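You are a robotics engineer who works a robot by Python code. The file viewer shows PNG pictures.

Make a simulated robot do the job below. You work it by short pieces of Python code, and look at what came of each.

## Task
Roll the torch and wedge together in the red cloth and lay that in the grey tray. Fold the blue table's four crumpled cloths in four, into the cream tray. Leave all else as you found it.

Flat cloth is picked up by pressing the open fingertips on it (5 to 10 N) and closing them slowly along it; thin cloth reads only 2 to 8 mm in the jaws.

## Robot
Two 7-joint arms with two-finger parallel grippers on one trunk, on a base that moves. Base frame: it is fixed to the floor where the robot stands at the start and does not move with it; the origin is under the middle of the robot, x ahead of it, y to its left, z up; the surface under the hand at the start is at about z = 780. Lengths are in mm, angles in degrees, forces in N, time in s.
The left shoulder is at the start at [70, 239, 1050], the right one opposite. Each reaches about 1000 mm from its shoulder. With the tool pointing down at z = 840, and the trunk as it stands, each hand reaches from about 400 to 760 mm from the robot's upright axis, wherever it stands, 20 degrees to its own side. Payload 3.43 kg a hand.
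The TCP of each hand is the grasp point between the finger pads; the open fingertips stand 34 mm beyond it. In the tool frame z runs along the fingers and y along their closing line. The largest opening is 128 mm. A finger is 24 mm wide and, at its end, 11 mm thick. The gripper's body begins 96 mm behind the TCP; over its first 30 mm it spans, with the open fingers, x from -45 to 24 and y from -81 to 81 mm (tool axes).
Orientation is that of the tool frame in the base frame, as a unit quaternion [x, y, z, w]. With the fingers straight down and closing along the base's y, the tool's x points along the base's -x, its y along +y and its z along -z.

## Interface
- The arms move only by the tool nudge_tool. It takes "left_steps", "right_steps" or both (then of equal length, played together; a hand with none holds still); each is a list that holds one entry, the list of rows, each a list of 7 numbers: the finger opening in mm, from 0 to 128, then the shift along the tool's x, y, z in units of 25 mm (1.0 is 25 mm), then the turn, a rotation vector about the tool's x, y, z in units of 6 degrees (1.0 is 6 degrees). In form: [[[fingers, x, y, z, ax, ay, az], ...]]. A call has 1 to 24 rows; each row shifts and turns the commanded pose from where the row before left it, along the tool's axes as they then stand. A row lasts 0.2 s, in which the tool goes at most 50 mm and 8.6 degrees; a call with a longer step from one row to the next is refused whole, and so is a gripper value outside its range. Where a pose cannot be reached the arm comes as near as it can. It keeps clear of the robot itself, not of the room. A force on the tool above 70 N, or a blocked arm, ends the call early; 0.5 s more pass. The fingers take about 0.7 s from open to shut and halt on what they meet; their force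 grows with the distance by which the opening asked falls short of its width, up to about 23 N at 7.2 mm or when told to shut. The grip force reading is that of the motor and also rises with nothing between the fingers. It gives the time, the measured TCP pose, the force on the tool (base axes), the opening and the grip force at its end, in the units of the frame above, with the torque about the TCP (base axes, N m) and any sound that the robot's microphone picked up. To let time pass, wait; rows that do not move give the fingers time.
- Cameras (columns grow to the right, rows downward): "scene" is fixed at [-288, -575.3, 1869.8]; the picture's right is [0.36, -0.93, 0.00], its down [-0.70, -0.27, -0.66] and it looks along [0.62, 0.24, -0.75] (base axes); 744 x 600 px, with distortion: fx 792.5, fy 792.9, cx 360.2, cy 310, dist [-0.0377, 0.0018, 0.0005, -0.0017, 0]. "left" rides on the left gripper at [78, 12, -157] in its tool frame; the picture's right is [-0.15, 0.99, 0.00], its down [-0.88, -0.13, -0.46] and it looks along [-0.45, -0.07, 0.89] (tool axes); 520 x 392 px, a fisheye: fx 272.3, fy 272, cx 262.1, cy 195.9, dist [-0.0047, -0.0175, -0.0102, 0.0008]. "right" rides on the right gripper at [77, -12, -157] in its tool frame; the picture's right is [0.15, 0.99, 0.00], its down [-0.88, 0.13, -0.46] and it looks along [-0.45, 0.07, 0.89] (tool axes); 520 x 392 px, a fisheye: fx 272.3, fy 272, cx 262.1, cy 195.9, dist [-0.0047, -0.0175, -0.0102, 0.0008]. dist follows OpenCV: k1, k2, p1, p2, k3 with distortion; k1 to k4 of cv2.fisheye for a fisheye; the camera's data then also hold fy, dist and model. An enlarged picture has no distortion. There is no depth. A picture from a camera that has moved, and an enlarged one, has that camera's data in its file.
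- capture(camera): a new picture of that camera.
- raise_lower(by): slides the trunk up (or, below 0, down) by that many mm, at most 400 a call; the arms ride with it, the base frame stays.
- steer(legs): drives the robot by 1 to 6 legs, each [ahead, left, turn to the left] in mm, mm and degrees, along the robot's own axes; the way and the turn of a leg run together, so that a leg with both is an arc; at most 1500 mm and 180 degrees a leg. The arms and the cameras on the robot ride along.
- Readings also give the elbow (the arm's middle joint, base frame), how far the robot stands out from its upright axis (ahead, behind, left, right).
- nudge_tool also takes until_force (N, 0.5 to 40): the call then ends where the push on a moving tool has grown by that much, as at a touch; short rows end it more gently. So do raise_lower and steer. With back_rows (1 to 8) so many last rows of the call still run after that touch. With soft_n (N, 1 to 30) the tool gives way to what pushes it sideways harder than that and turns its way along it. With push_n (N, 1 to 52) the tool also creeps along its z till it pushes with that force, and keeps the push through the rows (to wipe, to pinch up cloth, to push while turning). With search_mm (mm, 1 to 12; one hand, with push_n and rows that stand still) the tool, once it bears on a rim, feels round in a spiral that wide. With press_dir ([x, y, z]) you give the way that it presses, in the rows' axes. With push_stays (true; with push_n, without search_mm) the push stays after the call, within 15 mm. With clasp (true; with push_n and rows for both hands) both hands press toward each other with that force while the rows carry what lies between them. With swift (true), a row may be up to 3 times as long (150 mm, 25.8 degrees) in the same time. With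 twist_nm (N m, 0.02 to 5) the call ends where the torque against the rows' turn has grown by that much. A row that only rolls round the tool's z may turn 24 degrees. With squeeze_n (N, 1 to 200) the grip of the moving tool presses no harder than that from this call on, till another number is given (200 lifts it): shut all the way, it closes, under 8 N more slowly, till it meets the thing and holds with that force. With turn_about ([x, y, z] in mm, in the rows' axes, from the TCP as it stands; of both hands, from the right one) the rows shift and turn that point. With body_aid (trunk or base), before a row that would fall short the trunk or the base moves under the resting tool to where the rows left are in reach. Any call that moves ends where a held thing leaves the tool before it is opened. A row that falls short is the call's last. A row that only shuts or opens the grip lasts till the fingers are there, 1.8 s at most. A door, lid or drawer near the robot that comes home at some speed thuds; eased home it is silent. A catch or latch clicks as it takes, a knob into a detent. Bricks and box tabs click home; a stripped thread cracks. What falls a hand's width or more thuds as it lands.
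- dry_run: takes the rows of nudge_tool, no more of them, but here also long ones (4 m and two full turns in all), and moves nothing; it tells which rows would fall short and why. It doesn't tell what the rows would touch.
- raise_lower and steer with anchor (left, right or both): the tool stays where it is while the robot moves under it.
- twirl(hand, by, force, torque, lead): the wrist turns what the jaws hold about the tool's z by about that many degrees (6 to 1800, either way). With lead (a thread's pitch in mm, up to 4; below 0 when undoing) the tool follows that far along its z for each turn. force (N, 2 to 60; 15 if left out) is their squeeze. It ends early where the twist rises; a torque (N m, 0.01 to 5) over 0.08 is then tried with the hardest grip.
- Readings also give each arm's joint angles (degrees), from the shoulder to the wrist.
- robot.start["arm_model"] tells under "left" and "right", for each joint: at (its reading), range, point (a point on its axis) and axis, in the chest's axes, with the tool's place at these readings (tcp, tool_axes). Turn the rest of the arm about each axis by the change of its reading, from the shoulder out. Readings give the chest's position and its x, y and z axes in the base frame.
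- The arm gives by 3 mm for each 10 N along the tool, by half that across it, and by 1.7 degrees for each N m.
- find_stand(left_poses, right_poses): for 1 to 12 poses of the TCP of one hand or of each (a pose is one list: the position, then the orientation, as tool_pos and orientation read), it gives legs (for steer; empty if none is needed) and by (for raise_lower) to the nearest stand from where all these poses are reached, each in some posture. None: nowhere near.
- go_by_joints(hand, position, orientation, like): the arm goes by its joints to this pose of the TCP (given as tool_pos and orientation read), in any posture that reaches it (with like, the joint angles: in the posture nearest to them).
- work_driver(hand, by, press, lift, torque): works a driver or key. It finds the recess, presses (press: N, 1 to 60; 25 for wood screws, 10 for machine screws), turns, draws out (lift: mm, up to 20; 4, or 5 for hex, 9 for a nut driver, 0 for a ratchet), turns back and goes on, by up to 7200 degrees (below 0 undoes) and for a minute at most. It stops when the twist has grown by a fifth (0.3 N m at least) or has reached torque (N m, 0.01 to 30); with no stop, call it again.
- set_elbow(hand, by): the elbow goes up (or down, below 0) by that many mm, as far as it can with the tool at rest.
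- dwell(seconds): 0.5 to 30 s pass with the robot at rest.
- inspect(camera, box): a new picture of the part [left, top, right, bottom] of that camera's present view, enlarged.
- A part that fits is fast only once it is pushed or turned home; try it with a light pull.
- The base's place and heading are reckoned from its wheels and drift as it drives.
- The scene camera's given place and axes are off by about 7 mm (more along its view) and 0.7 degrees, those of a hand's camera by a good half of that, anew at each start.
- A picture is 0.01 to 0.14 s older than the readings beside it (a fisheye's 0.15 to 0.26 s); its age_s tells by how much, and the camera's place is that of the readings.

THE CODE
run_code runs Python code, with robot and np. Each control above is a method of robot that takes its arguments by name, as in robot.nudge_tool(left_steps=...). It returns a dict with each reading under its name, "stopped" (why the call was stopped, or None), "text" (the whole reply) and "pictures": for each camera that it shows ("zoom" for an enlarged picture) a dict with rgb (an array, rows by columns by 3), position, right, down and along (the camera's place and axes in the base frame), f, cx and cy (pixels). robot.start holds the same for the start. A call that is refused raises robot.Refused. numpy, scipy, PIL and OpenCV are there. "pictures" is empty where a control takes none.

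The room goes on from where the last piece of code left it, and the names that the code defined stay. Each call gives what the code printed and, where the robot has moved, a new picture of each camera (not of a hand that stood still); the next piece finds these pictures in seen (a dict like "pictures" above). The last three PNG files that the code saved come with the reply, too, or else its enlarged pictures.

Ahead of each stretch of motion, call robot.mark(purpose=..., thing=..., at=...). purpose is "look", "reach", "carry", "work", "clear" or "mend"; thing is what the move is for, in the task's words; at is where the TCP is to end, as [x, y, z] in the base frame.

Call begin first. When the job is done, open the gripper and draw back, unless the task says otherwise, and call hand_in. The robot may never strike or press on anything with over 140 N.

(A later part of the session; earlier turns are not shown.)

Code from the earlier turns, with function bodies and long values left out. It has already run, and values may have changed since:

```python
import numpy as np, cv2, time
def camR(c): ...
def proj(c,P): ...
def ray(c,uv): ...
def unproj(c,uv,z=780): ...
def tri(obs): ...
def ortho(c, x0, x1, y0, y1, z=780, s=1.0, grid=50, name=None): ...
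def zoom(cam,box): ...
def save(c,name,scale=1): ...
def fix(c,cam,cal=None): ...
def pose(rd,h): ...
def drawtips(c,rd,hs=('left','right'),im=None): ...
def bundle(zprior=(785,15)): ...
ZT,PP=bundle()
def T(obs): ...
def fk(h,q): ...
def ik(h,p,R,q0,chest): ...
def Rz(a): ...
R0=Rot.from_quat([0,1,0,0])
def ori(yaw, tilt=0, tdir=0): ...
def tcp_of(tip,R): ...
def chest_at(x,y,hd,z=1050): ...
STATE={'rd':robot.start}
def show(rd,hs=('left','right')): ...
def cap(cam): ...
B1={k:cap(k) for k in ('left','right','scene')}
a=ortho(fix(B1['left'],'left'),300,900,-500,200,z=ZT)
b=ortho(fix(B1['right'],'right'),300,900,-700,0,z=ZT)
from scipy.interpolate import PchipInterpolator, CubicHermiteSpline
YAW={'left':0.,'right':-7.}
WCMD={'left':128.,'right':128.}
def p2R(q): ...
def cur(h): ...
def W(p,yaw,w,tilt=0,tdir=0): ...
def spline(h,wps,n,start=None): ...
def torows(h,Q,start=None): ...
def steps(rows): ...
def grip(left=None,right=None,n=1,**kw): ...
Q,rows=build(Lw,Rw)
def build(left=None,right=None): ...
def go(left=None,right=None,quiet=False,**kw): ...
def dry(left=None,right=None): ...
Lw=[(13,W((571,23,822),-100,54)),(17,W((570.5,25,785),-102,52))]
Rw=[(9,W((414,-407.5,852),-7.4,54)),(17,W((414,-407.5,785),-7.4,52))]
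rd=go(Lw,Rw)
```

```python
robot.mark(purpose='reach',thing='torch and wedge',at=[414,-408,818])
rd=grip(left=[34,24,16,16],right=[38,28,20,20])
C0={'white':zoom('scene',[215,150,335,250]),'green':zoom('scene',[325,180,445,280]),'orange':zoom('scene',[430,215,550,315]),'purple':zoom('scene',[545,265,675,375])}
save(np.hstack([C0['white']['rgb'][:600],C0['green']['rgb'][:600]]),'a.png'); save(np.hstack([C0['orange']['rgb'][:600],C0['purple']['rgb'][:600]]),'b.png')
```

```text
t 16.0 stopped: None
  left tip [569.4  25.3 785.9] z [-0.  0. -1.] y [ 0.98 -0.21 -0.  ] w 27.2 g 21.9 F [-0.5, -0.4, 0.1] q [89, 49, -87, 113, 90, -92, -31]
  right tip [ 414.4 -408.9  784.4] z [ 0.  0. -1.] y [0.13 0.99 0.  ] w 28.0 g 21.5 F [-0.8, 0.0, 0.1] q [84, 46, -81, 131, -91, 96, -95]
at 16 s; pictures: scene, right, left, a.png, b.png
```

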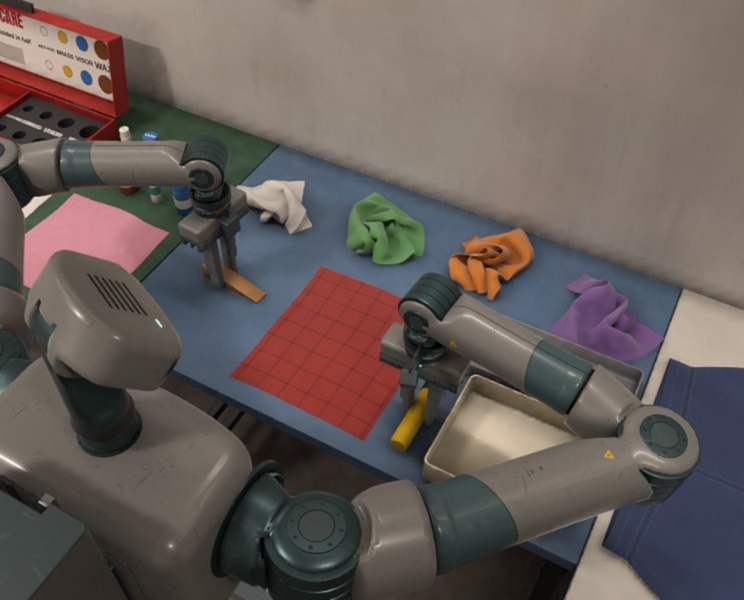

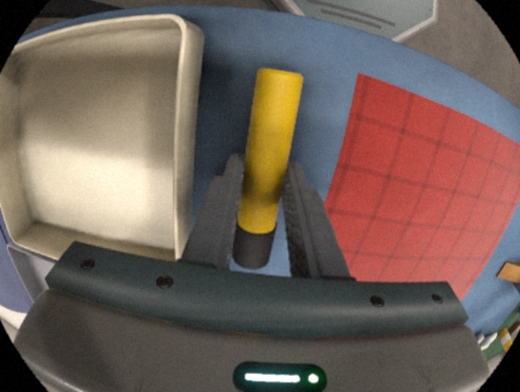

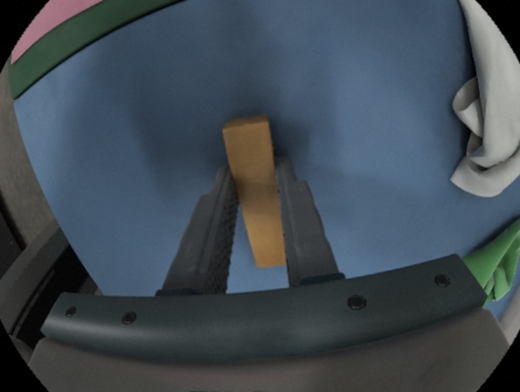

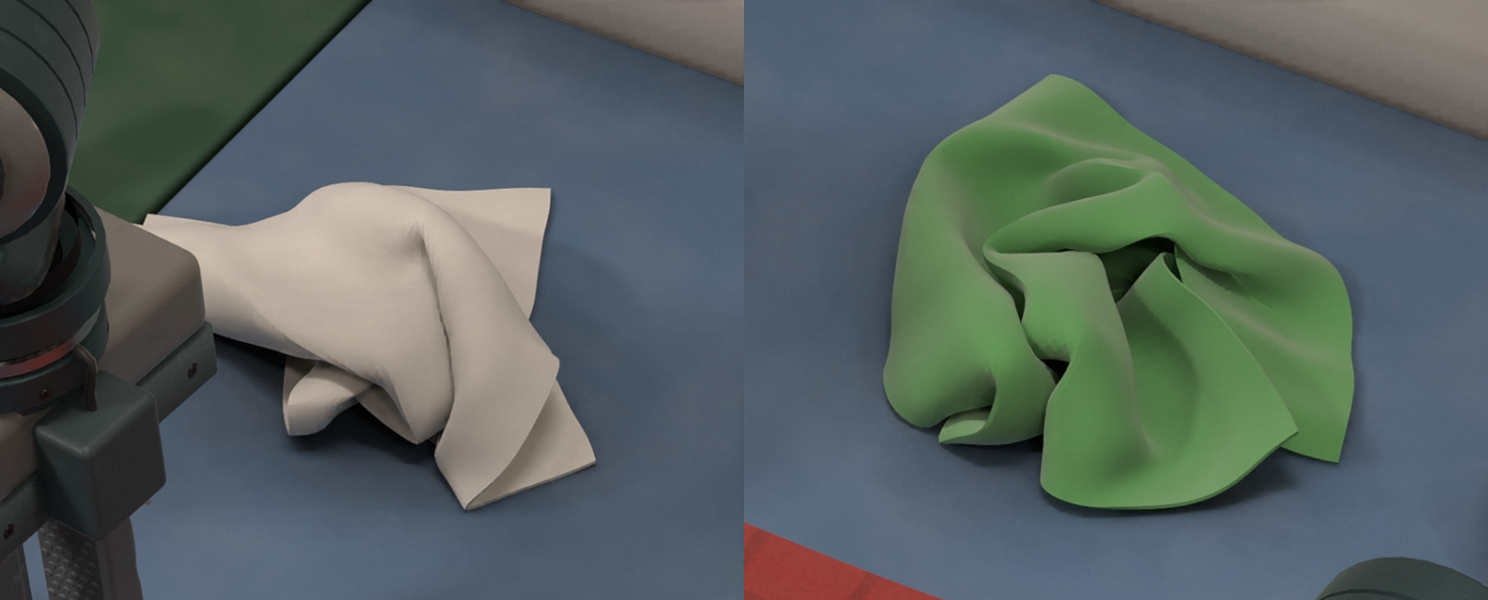

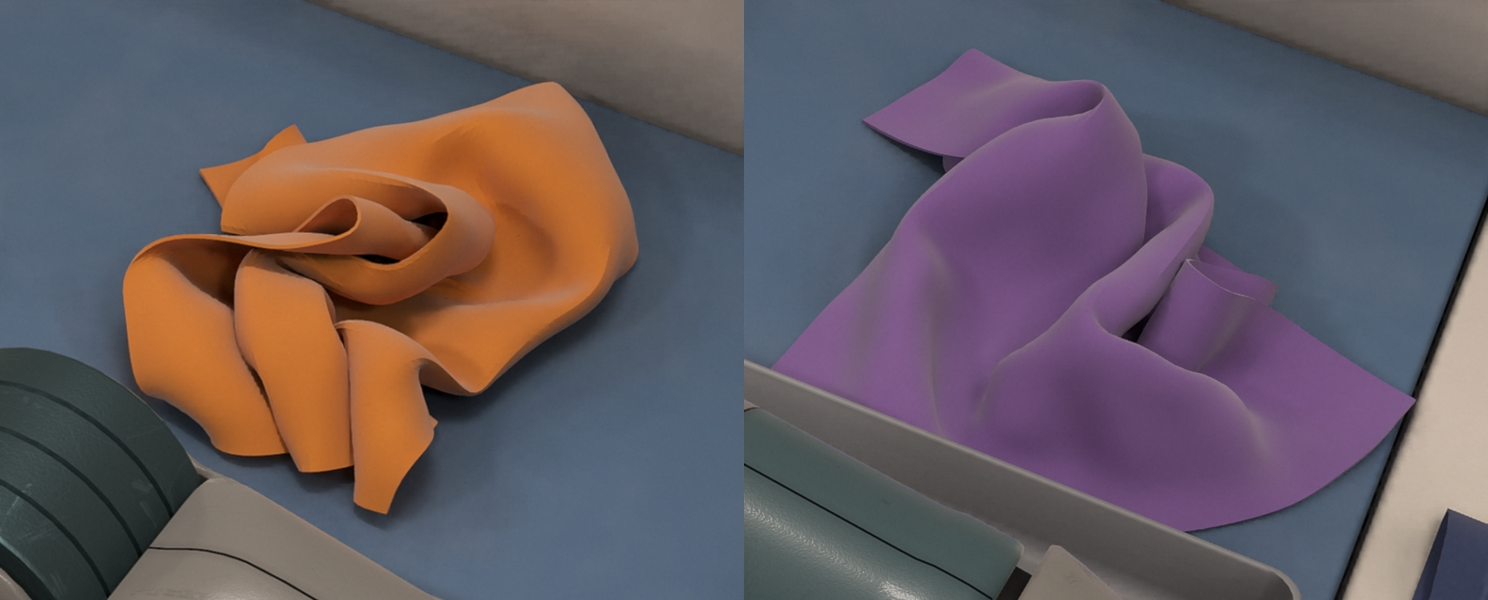

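```python
N0=np.array([356,-214.]); hd=np.radians(-7.8); U=np.array([np.cos(hd),np.sin(hd)]); V=np.array([-np.sin(hd),np.cos(hd)])
def RC(u,v,z): return np.r_[N0+u*U+v*V,z]
YC=-97.8
Lw=[(4,W((565,5,828),-101,16)),(11,W(RC(131,40,825),YC,16)),(16,W(RC(130,25,788),YC,16))]
Rw=[(5,W((414,-405,848),-14,20)),(16,W((420,-405,860),-80,20))]
dry(Lw,Rw)
robot.mark(purpose='carry',thing='wedge and torch',at=RC(130,25,822).tolist())
rd=go(Lw,Rw)
```

```text
16 rows every row is in reach
rows 16 t 20.3 stopped: None
  left tip [ 489.2 -208.2  788.4] z [ 0. -0. -1.] y [ 0.99 -0.14  0.  ] w 27.2 g 22.2 F [-0.3, 0.4, 0.0] q [90, 20, -88, 112, 90, -91, 2]
  right tip [ 420.1 -405.3  859.5] z [-0.01 -0.   -1.  ] y [ 0.98  0.18 -0.01] w 28.0 g 21.3 F [-0.4, 0.1, -1.1] q [94, 45, -80, 128, -80, 98, -23]
at 20 s; pictures: scene, right, left
```

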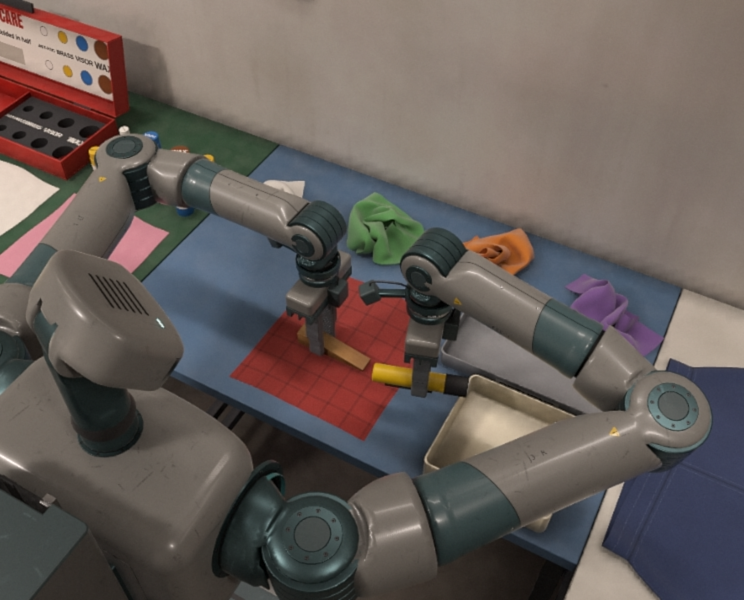

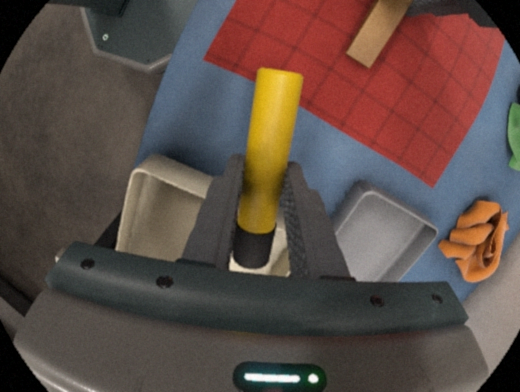

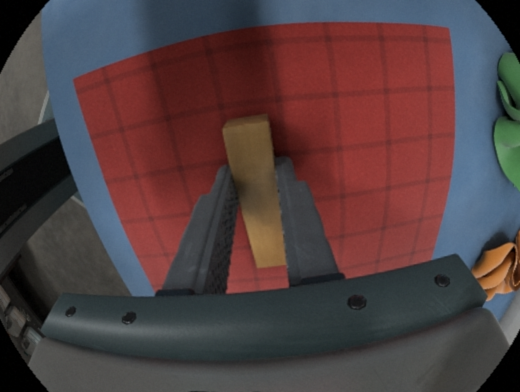

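```python
robot.mark(purpose='carry',thing='torch',at=RC(86,0,820).tolist())
q=cur('left')
Lw=[(2,W(q[:3]-[0,0,0.8],YC,42)),(3,W(q[:3],YC,44)),(7,W(RC(128,35,835),YC,44)),(14,W(RC(50,175,850),YC,36)),(16,W(RC(40,185,850),YC,34))]
qr=cur('right')
Rw=[(7,W(qr[:3]+[3,15,0],YC+3,20)),(15,W(RC(86,-10,822),YC,20)),(21,W(RC(86,0,786),YC,20))]
dry(Lw,Rw)
rd=go(Lw,Rw)
ortho(fix(cap('scene'),'scene'),300,720,-450,0,z=ZT+15,s=2,name='a.png')
```

```text
21 rows every row is in reach
rows 21 t 25.7 stopped: None
  left tip [420.2 -36.4 850.4] z [ 0.  0. -1.] y [ 0.99 -0.13  0.  ] w 32.8 g 0.1 F [-0.4, 0.0, 0.0] q [96, 43, -82, 136, 101, -95, 4]
  right tip [ 441.3 -226.2  786. ] z [ 0. -0. -1.] y [ 0.99 -0.13  0.  ] w 28.0 g 21.0 F [0.4, 0.3, -1.0] q [90, 19, -88, 120, -90, 91, 11]
at 26 s; pictures: scene, right, left, a.png
```

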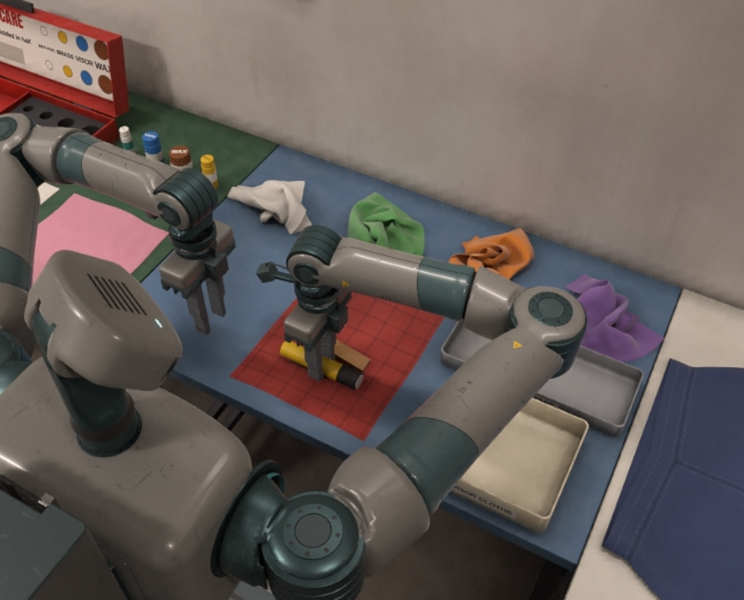

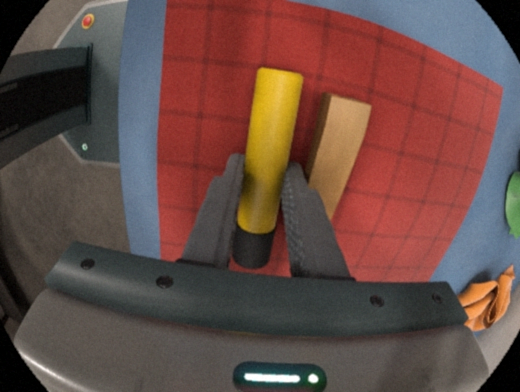

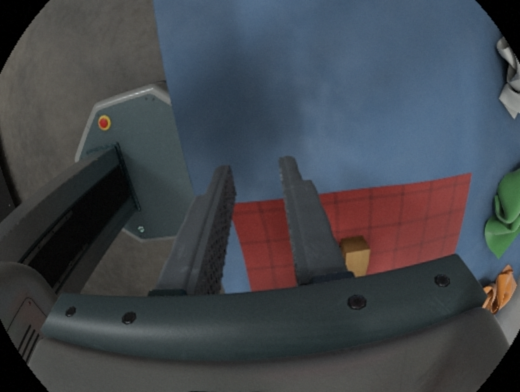

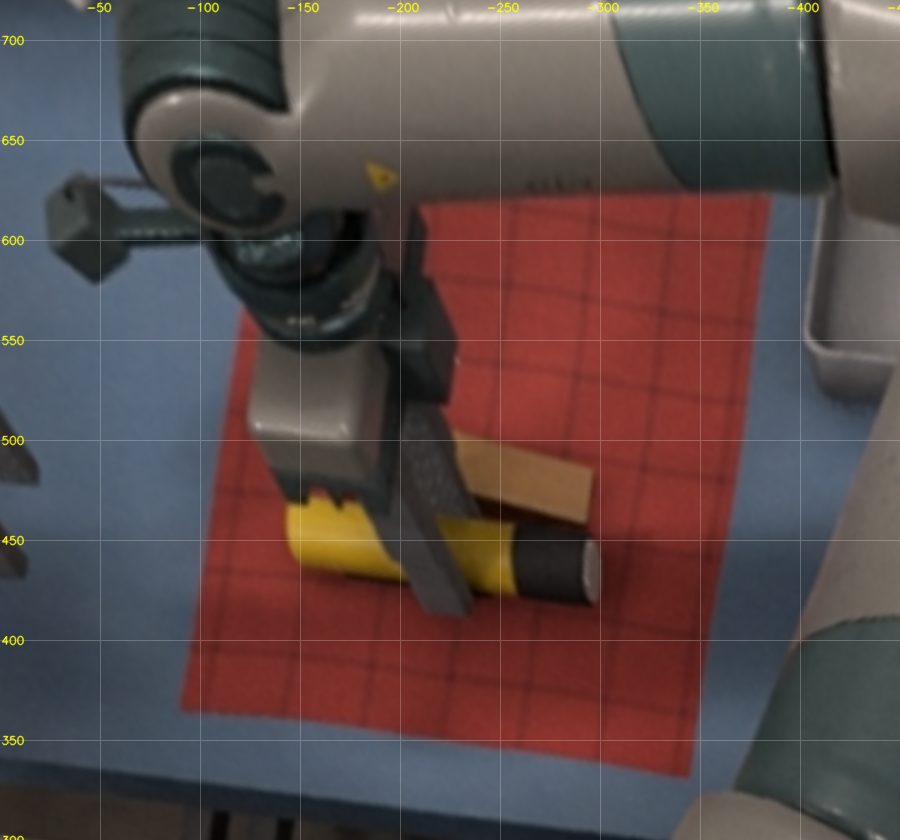

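```python
q=cur('right')
robot.mark(purpose='reach',thing='near edge of the red cloth',at=RC(22,-90,818).tolist())
Rw=[(1,W(q[:3]-[0,0,1.5],YC,20)),(2,W(q[:3]-[0,0,1.5],YC,35)),(4,W(q[:3]-[0,0,1.0],YC,35)),(8,W(q[:3]+[0,0,36],YC,35)),(14,W(RC(26,-88,815),YC,34)),(18,W(RC(22,-90,784),YC,34))]
ql=cur('left')
Lw=[(8,W(ql[:3]+[-3,-3,-3],YC,34)),(14,W(RC(23,100,812),YC,34)),(18,W(RC(22,90,784),YC,34))]
dry(Lw,Rw)
rd=go(Lw,Rw)
```

```text
18 rows every row is in reach
rows 18 t 29.9 stopped: None
  left tip [ 388.7 -127.9  784.7] z [-0.01  0.   -1.  ] y [ 0.99 -0.14 -0.01] w 32.8 g 0.0 F [-0.4, 0.2, 0.1] q [89, 28, -88, 135, 91, -92, 17]
  right tip [ 365.2 -306.2  784.4] z [ 0.  0. -1.] y [ 0.99 -0.14  0.  ] w 35.2 g 0.1 F [-0.8, -0.2, 0.3] q [89, 31, -88, 137, -89, 92, 17]
at 30 s; pictures: scene, right, left
```

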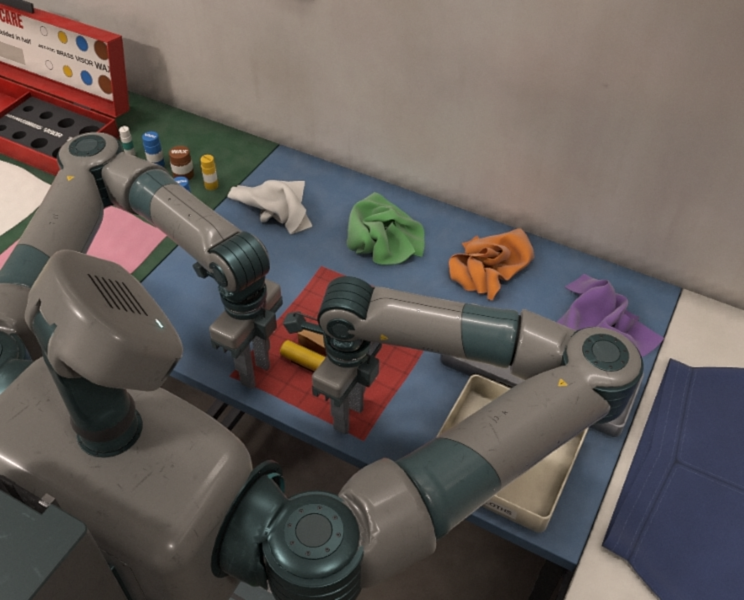

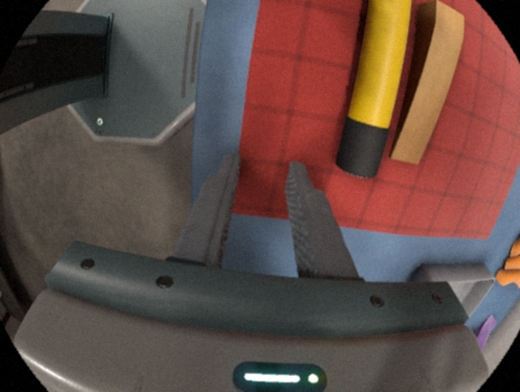

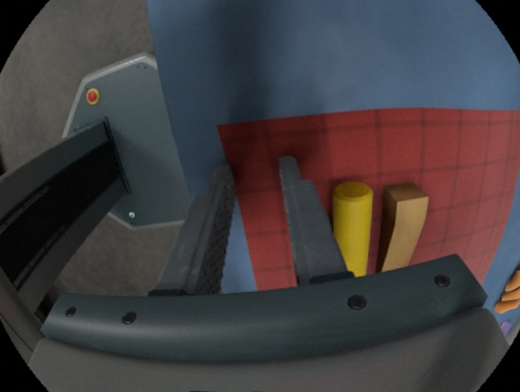

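```python
def pinch(hs,shift=None,push=7,pre=4,step=4,**kw):
    # press, then close slowly; shift: {hand: base-frame vector moved while closing}
    a={}; w0={h:STATE['rd'][h+'_width'] for h in hs}; n=int(np.ceil(max(w0.values())/step))
    for h in hs:
        R=pose(STATE['rd'],h)[1]; s=np.zeros(3) if not shift or h not in shift else R.inv().apply(np.array(shift[h],float))/25/n
        a[h+'_steps']=[[[float(WCMD[h]),0,0,0,0,0,0]]*pre+[[float(max(w0[h]*(1-(i+1)/n),0))]+s.tolist()+[0,0,0] for i in range(n)]+[[0,0,0,0,0,0,0]]*2]
        WCMD[h]=0.
    if push: kw['push_n']=push
    return show(robot.nudge_tool(**a,**kw),hs)
robot.mark(purpose='reach',thing='near edge of the red cloth',at=RC(28,-90,813).tolist())
rd=pinch(['left','right'],shift={h:np.r_[8*U,0] for h in ('left','right')})
print(rd['text'][:300])
a=zoom('left',[190,90,370,270]); b=zoom('right',[190,90,370,270])
```

```text
t 33.4 stopped: None
  left tip [ 396.3 -129.8  781.2] z [-0. -0. -1.] y [ 0.99 -0.14 -0.  ] w 6.4 g 16.6 F [-1.1, -0.4, 7.3] q [89, 28, -88, 134, 90, -91, 15]
  right tip [ 372.5 -306.7  781.1] z [-0.  0. -1.] y [ 0.99 -0.14 -0.  ] w 6.8 g 16.5 F [-1.9, 0.0, 7.7] q [89, 31, -88, 136, -90, 92, 16]
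t: 33.4
left_tool_pos: [396.5, -129.7, 815.2]
left_orientation: [0.756, 0.655, -0.003, 0.0]
left_force: [-1.1, -0.4, 7.3]
left_mean force: [-1.4, -0.18, 7.28]
left_moment: [0.09, 0.1, 0.02]
left_width: 6.4
left_grasp_force: 16.6
left_joint angles: [88.8, 28.1, -88.2, 134.0, 90.1, -91.4, 14.8]
left_e
at 33 s; pictures: scene, right, left, 043_zoom.png, 044_zoom.png
```

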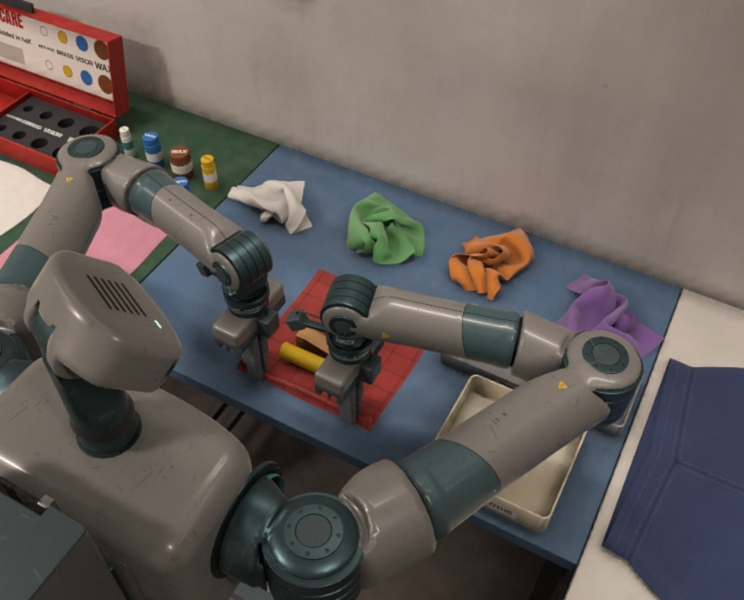

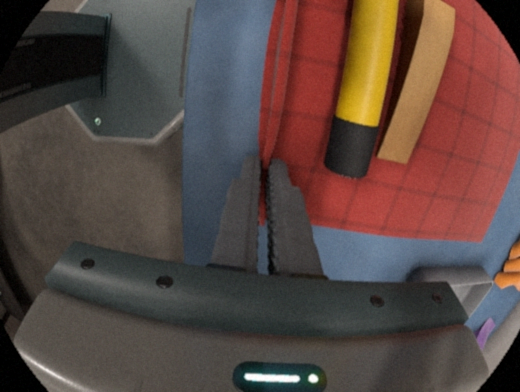

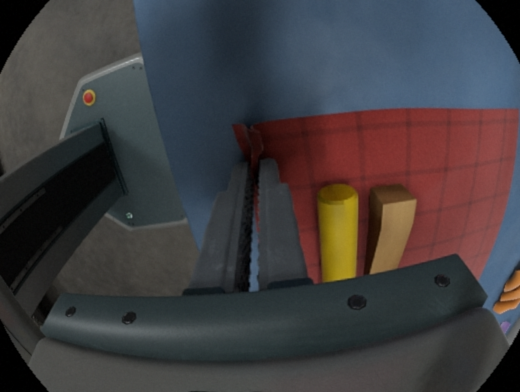

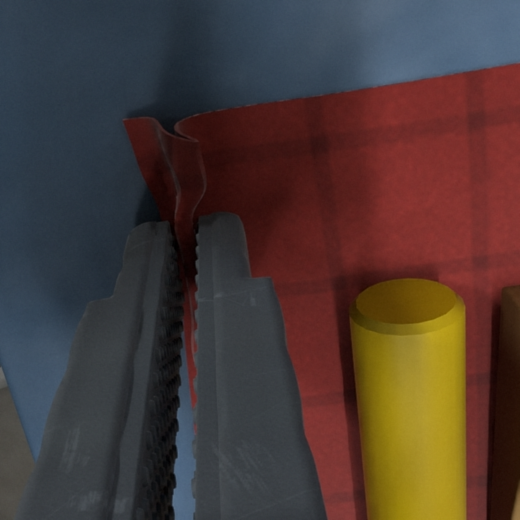

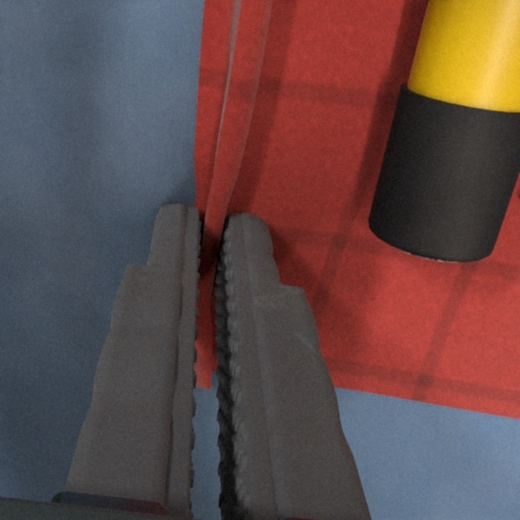

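```python
HB=180-7.8; HF=-7.8
def flap(v): return [(4,W(RC(44,v,808),YC,0,5,HB)),(7,W(RC(65,v,820),YC,0,12,HB)),(10,W(RC(88,v,824),YC,0,20,HB)),(13,W(RC(108,v,820),YC,0,27,HB)),(16,W(RC(122,v,814),YC,0,30,HB))]
dry(flap(90),flap(-90))
robot.mark(purpose='work',thing='red cloth round the torch and wedge',at=RC(139,-90,843).tolist())
rd=go(flap(90),flap(-90))
a=zoom('left',[170,90,390,290]); b=zoom('right',[150,0,390,240]); c=zoom('scene',[230,280,430,440])
```

```text
16 rows every row is in reach
rows 16 t 37.2 stopped: None
  left tip [ 489.1 -140.9  810.9] z [-0.5   0.07 -0.87] y [ 0.86 -0.11 -0.5 ] w 6.4 g 16.9 F [-2.3, -0.6, -1.0] q [90, 23, -89, 92, 118, -101, -19]
  right tip [ 465.2 -319.5  811.5] z [-0.5   0.07 -0.86] y [ 0.86 -0.12 -0.5 ] w 6.8 g 16.4 F [-1.0, 0.9, 1.6] q [90, 26, -90, 94, -62, 101, -19]
  !! left off by [ 0.   0.5 -3.1]
at 37 s; pictures: scene, right, left, 048_zoom.png, 049_zoom.png, 050_zoom.png
```

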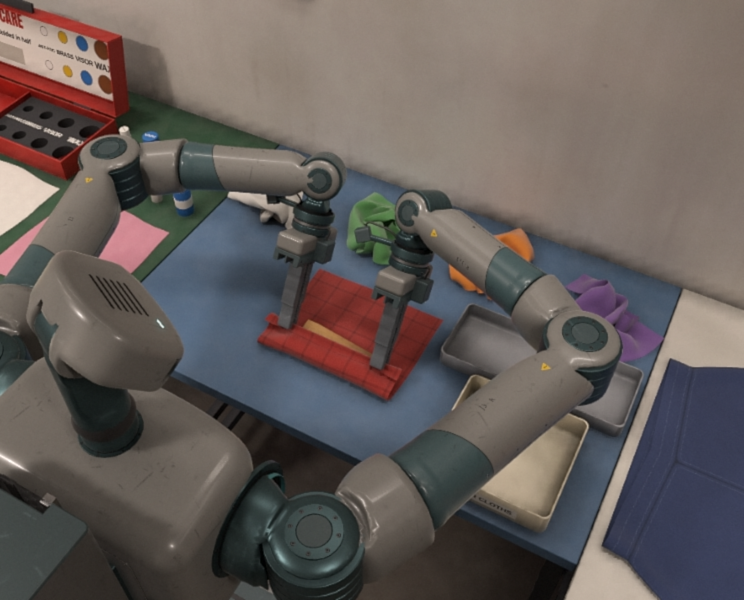

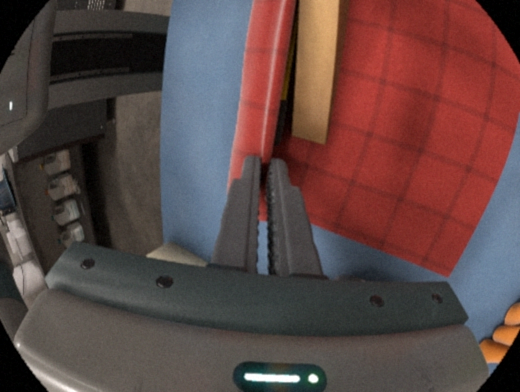

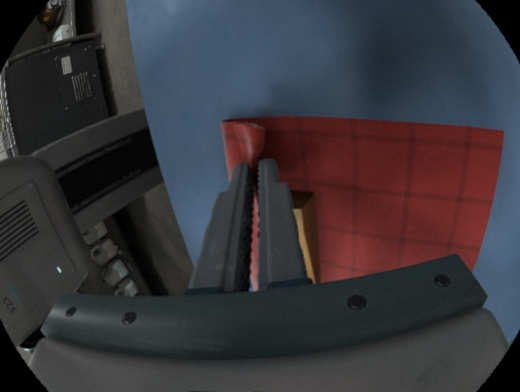

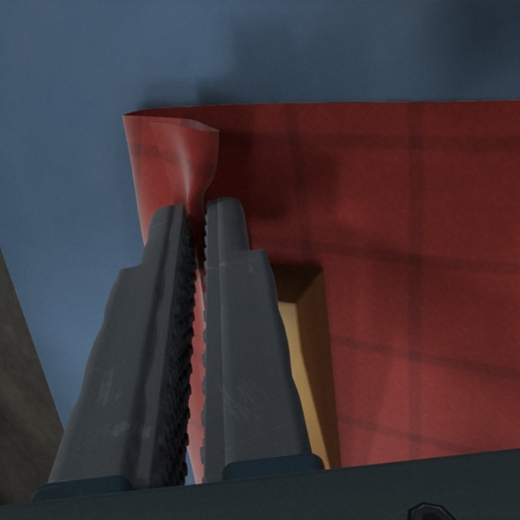

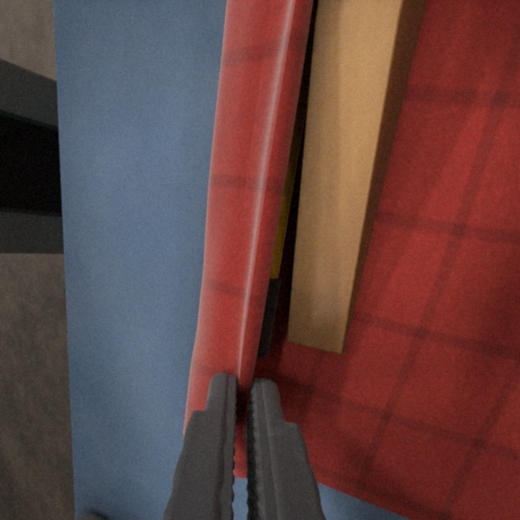

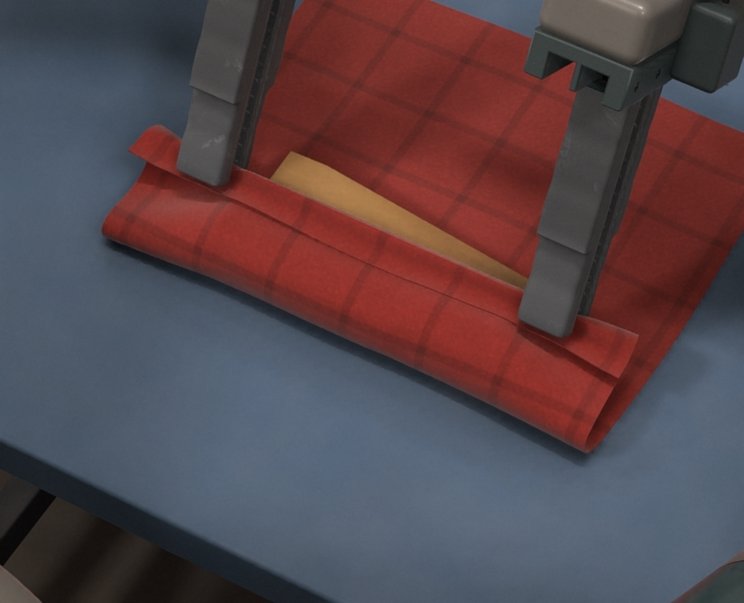

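```python
def toRC(p): p=np.atleast_2d(p); d=p[:,:2]-N0; return np.c_[d@U,d@V,p[:,2]].round(1)
cR=fix(b,'right'); cLz=fix(a,'left'); cS=fix(c,'scene')
print('wedge thin',toRC(unproj(cR,[(289,340),(343,352)],783)))
print('wedge thick',toRC(unproj(cLz,[(323,266)],808)),toRC(unproj(cS,[(291,152)],808)))
print('torch front',toRC(unproj(cR,[(278,280),(270,355),(297,140)],796)))
print('loop',toRC(unproj(cS,[(102,233),(590,451)],790)))
sc=fix(cap('scene'),'scene'); print('far corners',toRC(unproj(sc,[(318,271),(441,319)],780)))
print(toRC(unproj(fix(seen['right'],'right'),[(450,276)],780)),toRC(unproj(fix(seen['left'],'left'),[(503,131)],780)))
ortho(sc,350,700,-420,-60,z=781,s=2,name='a.png')
```

```text
wedge thin [[128.2 -64.5 783. ]
 [155.4 -63.2 783. ]]
wedge thick [[165.6  82.4 808. ]] [[152.1  66.4 808. ]]
torch front [[122.9 -37.2 796. ]
 [125.4 -70.4 796. ]
 [120.7  13.8 796. ]]
loop [[  78.9  126.   790. ]
 [  82.4 -130.5  790. ]]
far corners [[ 284.2  127.6  780. ]
 [ 291.  -127.3  780. ]]
[[ 289.8 -132.1  780. ]] [[293.3 127.6 780. ]]
at 37 s; pictures: a.png
```

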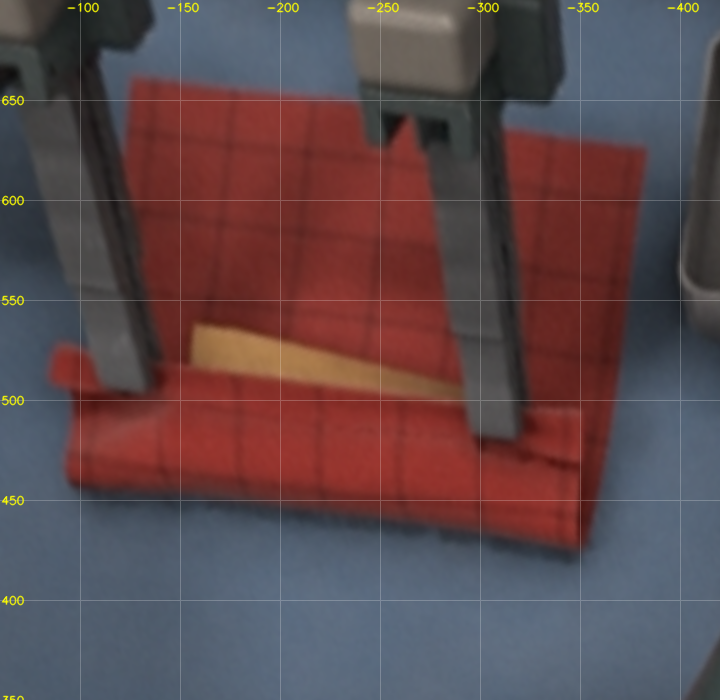

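```python
def rel(v): return [(3,W(RC(132,v,809),YC,26,28,HB)),(8,W(RC(168,v,806),YC,32,20,HB)),(11,W(RC(195,v,822),YC,34,12,HB))]
robot.mark(purpose='clear',thing='red cloth',at=RC(202,-90,855).tolist())
rd=go(rel(90),rel(-90))
c=zoom('scene',[230,280,430,440]); b=zoom('right',[100,0,390,240]); a=zoom('left',[100,90,390,290])
```

```text
rows 11 t 40.5 stopped: None
  left tip [ 562.3 -151.   822.7] z [-0.21  0.03 -0.98] y [ 0.97 -0.13 -0.21] w 32.4 g 0.0 F [-0.8, 0.2, -0.3] q [93, 24, -89, 93, 104, -96, -20]
  right tip [ 537.3 -330.5  823.1] z [-0.2   0.03 -0.98] y [ 0.97 -0.13 -0.21] w 32.8 g 0.0 F [-0.9, 0.3, 0.3] q [94, 27, -89, 95, -76, 96, -20]
at 41 s; pictures: scene, right, left, 054_zoom.png, 055_zoom.png, 056_zoom.png
```

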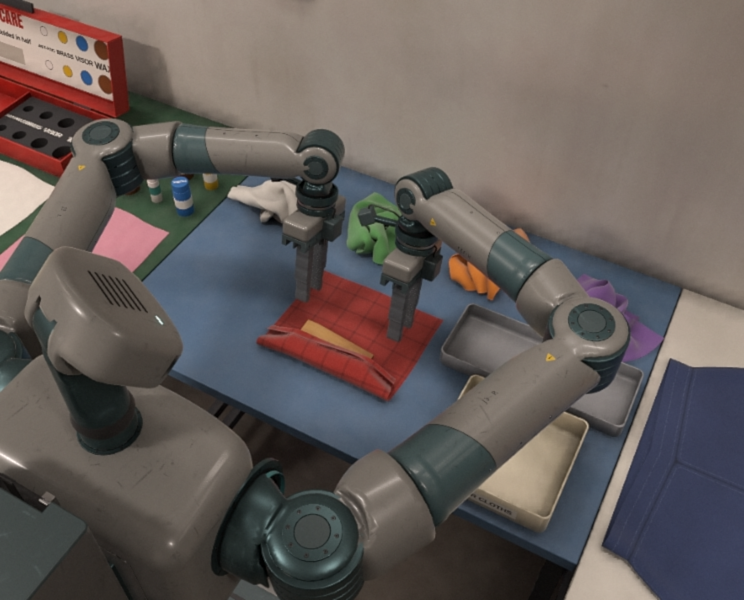

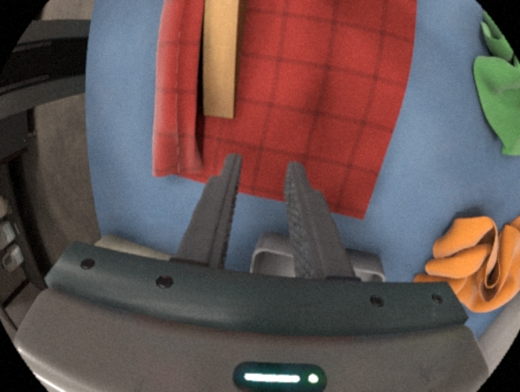

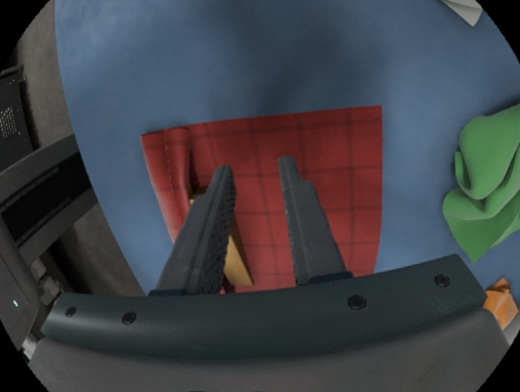

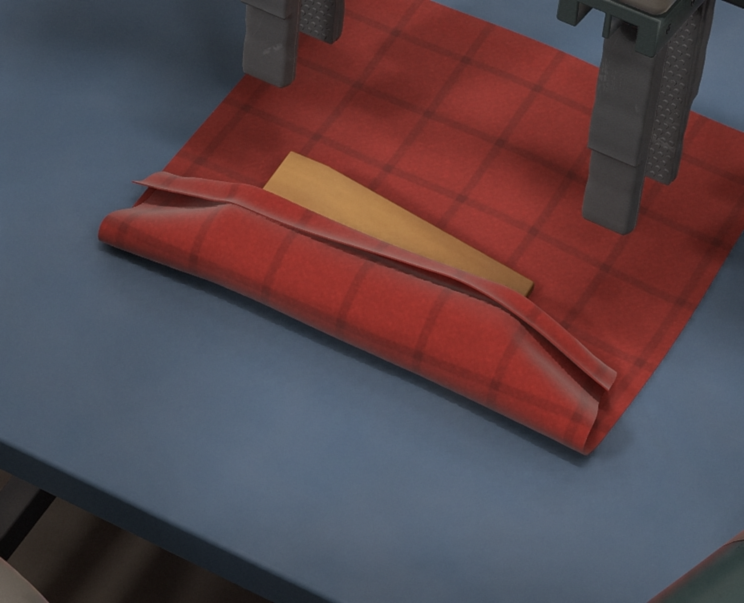

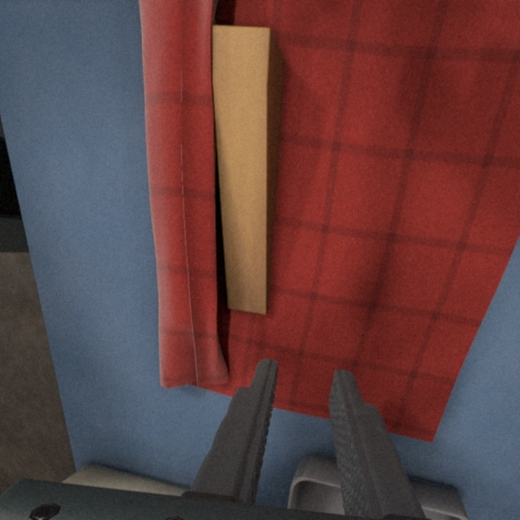

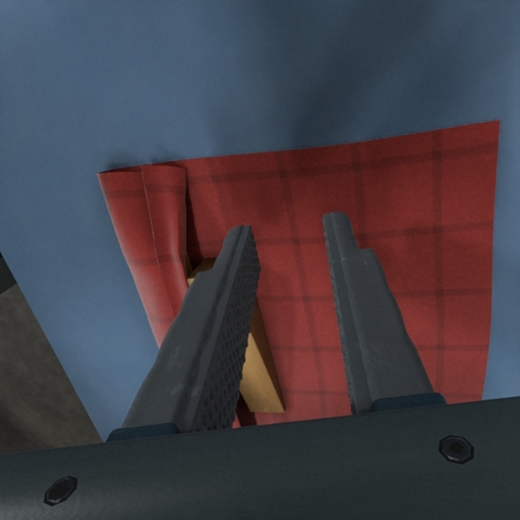

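```python
c=zoom('scene',[250,310,340,385]); c2=zoom('scene',[315,335,405,410]); b=zoom('right',[130,0,260,190])
save(c,'a.png',1.4); save(c2,'b.png',1.4); save(b,'c.png',2)
```

```text
at 41 s; pictures: a.png, b.png, c.png
```

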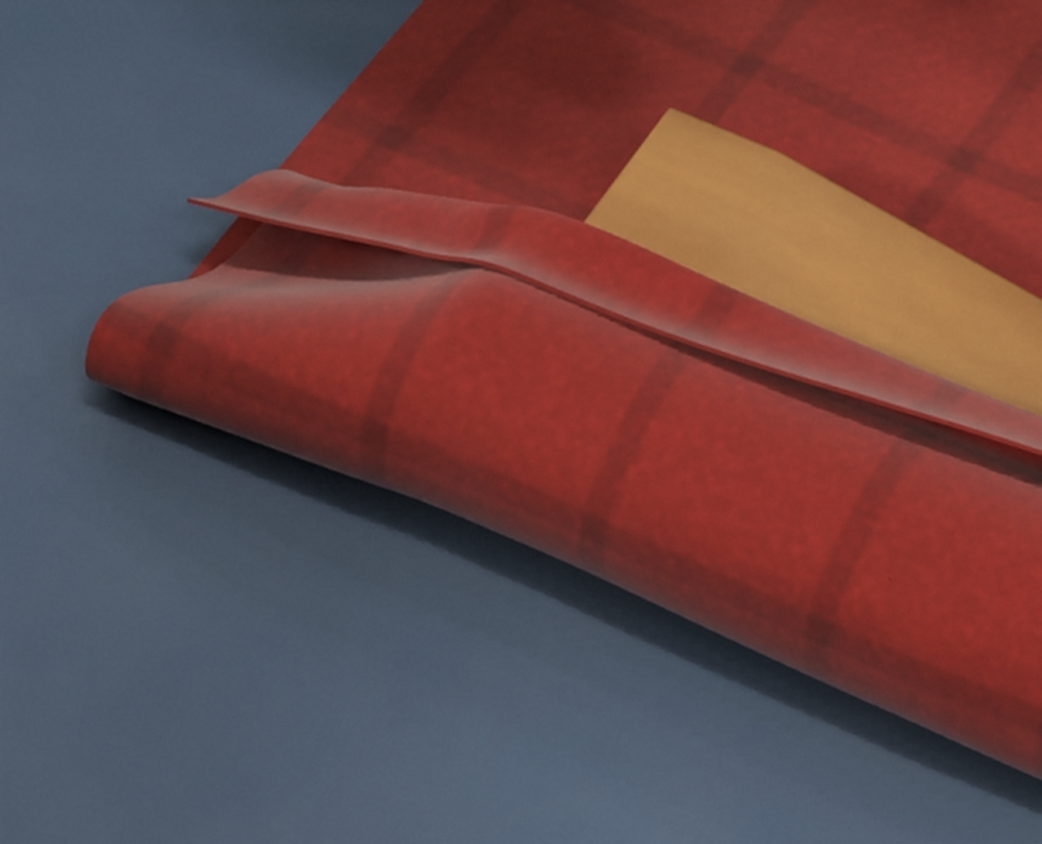

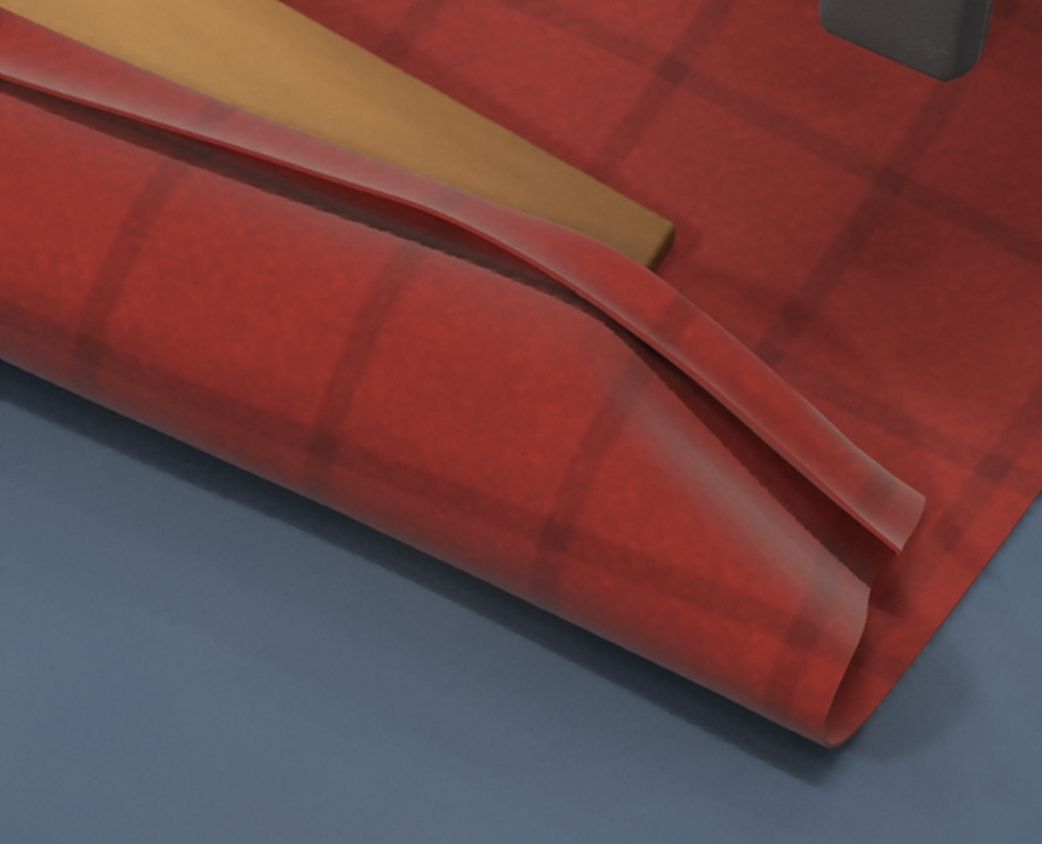

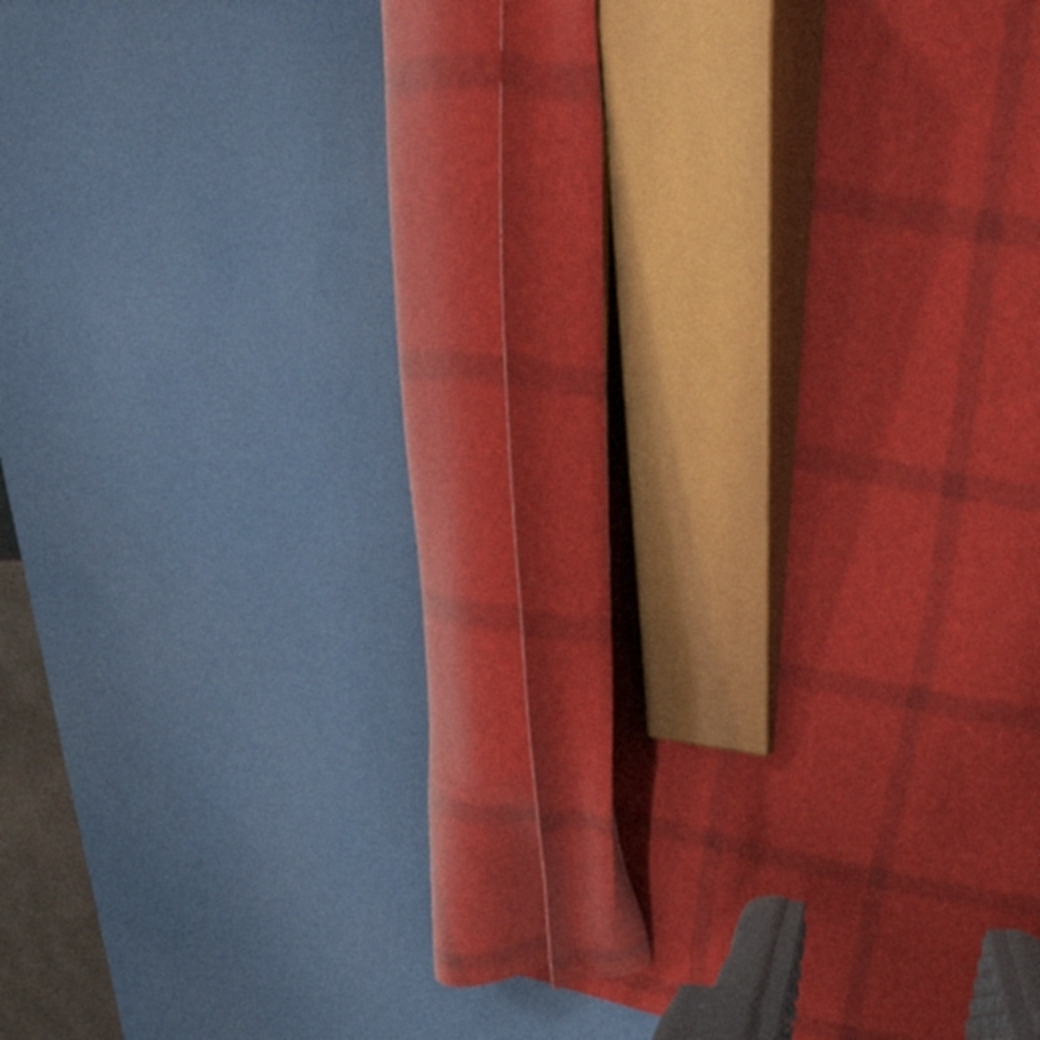

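```python
s1=fix(c,'scene'); s2=fix(c2,'scene'); rr=fix(b,'right')
for s,p,q in [(s1,(697,337),(500,70)),(s1,(925,415),(505,368)),(s2,(192,135),(505,368)),(s2,(418,207),(522,615)),(s2,(650,350),(540,818)),(s2,(875,528),(551,972)),(s2,(901,551),(553,988)),(s2,(924,497),(651,962)),(s2,(672,224),(769,753))]:
    P,e=tri([(s,np.array(p)/1.4),(rr,np.array(q)/2)]); print(toRC(P),e)
ll=fix(a,'left'); P,e=tri([(s1,np.array((189,200))/1.4),(ll,(141,166))]); print('left corner',toRC(P),e)
print(toRC(unproj(s1,np.array([(478,258),(400,247),(330,232)])/1.4,809)))
```

```text
[[112.5  36.8 812.8]] [0.0, 0.0]
[[114.3  -2.2 816.1]] [0.2, 0.2]
[[114.2  -2.1 815.9]] [0.1, 0.1]
[[117.6 -39.5 818. ]] [0.3, 0.3]
[[116.7 -79.1 809.8]] [0.1, 0.1]
[[ 112.5 -119.3  797.2]] [0.3, 0.3]
[[ 112.  -124.1  795.4]] [0.1, 0.1]
[[ 130.9 -118.3  782.2]] [0.4, 0.4]
[[156.2 -62.4 785.1]] [0.4, 0.4]
left corner [[111.2 129.1 791.8]] [1.0, 1.0]
[[111.8  75.9 809. ]
 [107.7  87.5 809. ]
 [105.   98.5 809. ]]
at 41 s; pictures: none, as the robot has not moved
```

```python
def app(v): return [(5,W(RC(128,v,826),YC,36)),(7,W(RC(120,v,817),YC,36)),(10,W(RC(119,v,801),YC,36))]
robot.mark(purpose='mend',thing='doubled hem of the red cloth',at=RC(119,-90,835).tolist())
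rd=go(app(90),app(-90))
c=zoom('scene',[230,280,430,440]); b=zoom('right',[170,40,370,240]); a=zoom('left',[170,70,370,270])
```

```text
rows 10 t 42.9 stopped: None
  left tip [ 486.1 -140.9  801.2] z [ 0.  0. -1.] y [ 0.99 -0.14  0.  ] w 35.2 g 0.1 F [-0.5, 0.5, 0.0] q [94, 28, -91, 119, 93, -89, 0]
  right tip [ 460.9 -318.4  801.2] z [-0. -0. -1.] y [ 0.99 -0.14  0.  ] w 35.6 g 0.1 F [0.1, 0.8, 0.6] q [94, 32, -90, 121, -87, 90, 0]
at 43 s; pictures: scene, right, left, 062_zoom.png, 063_zoom.png, 064_zoom.png
```

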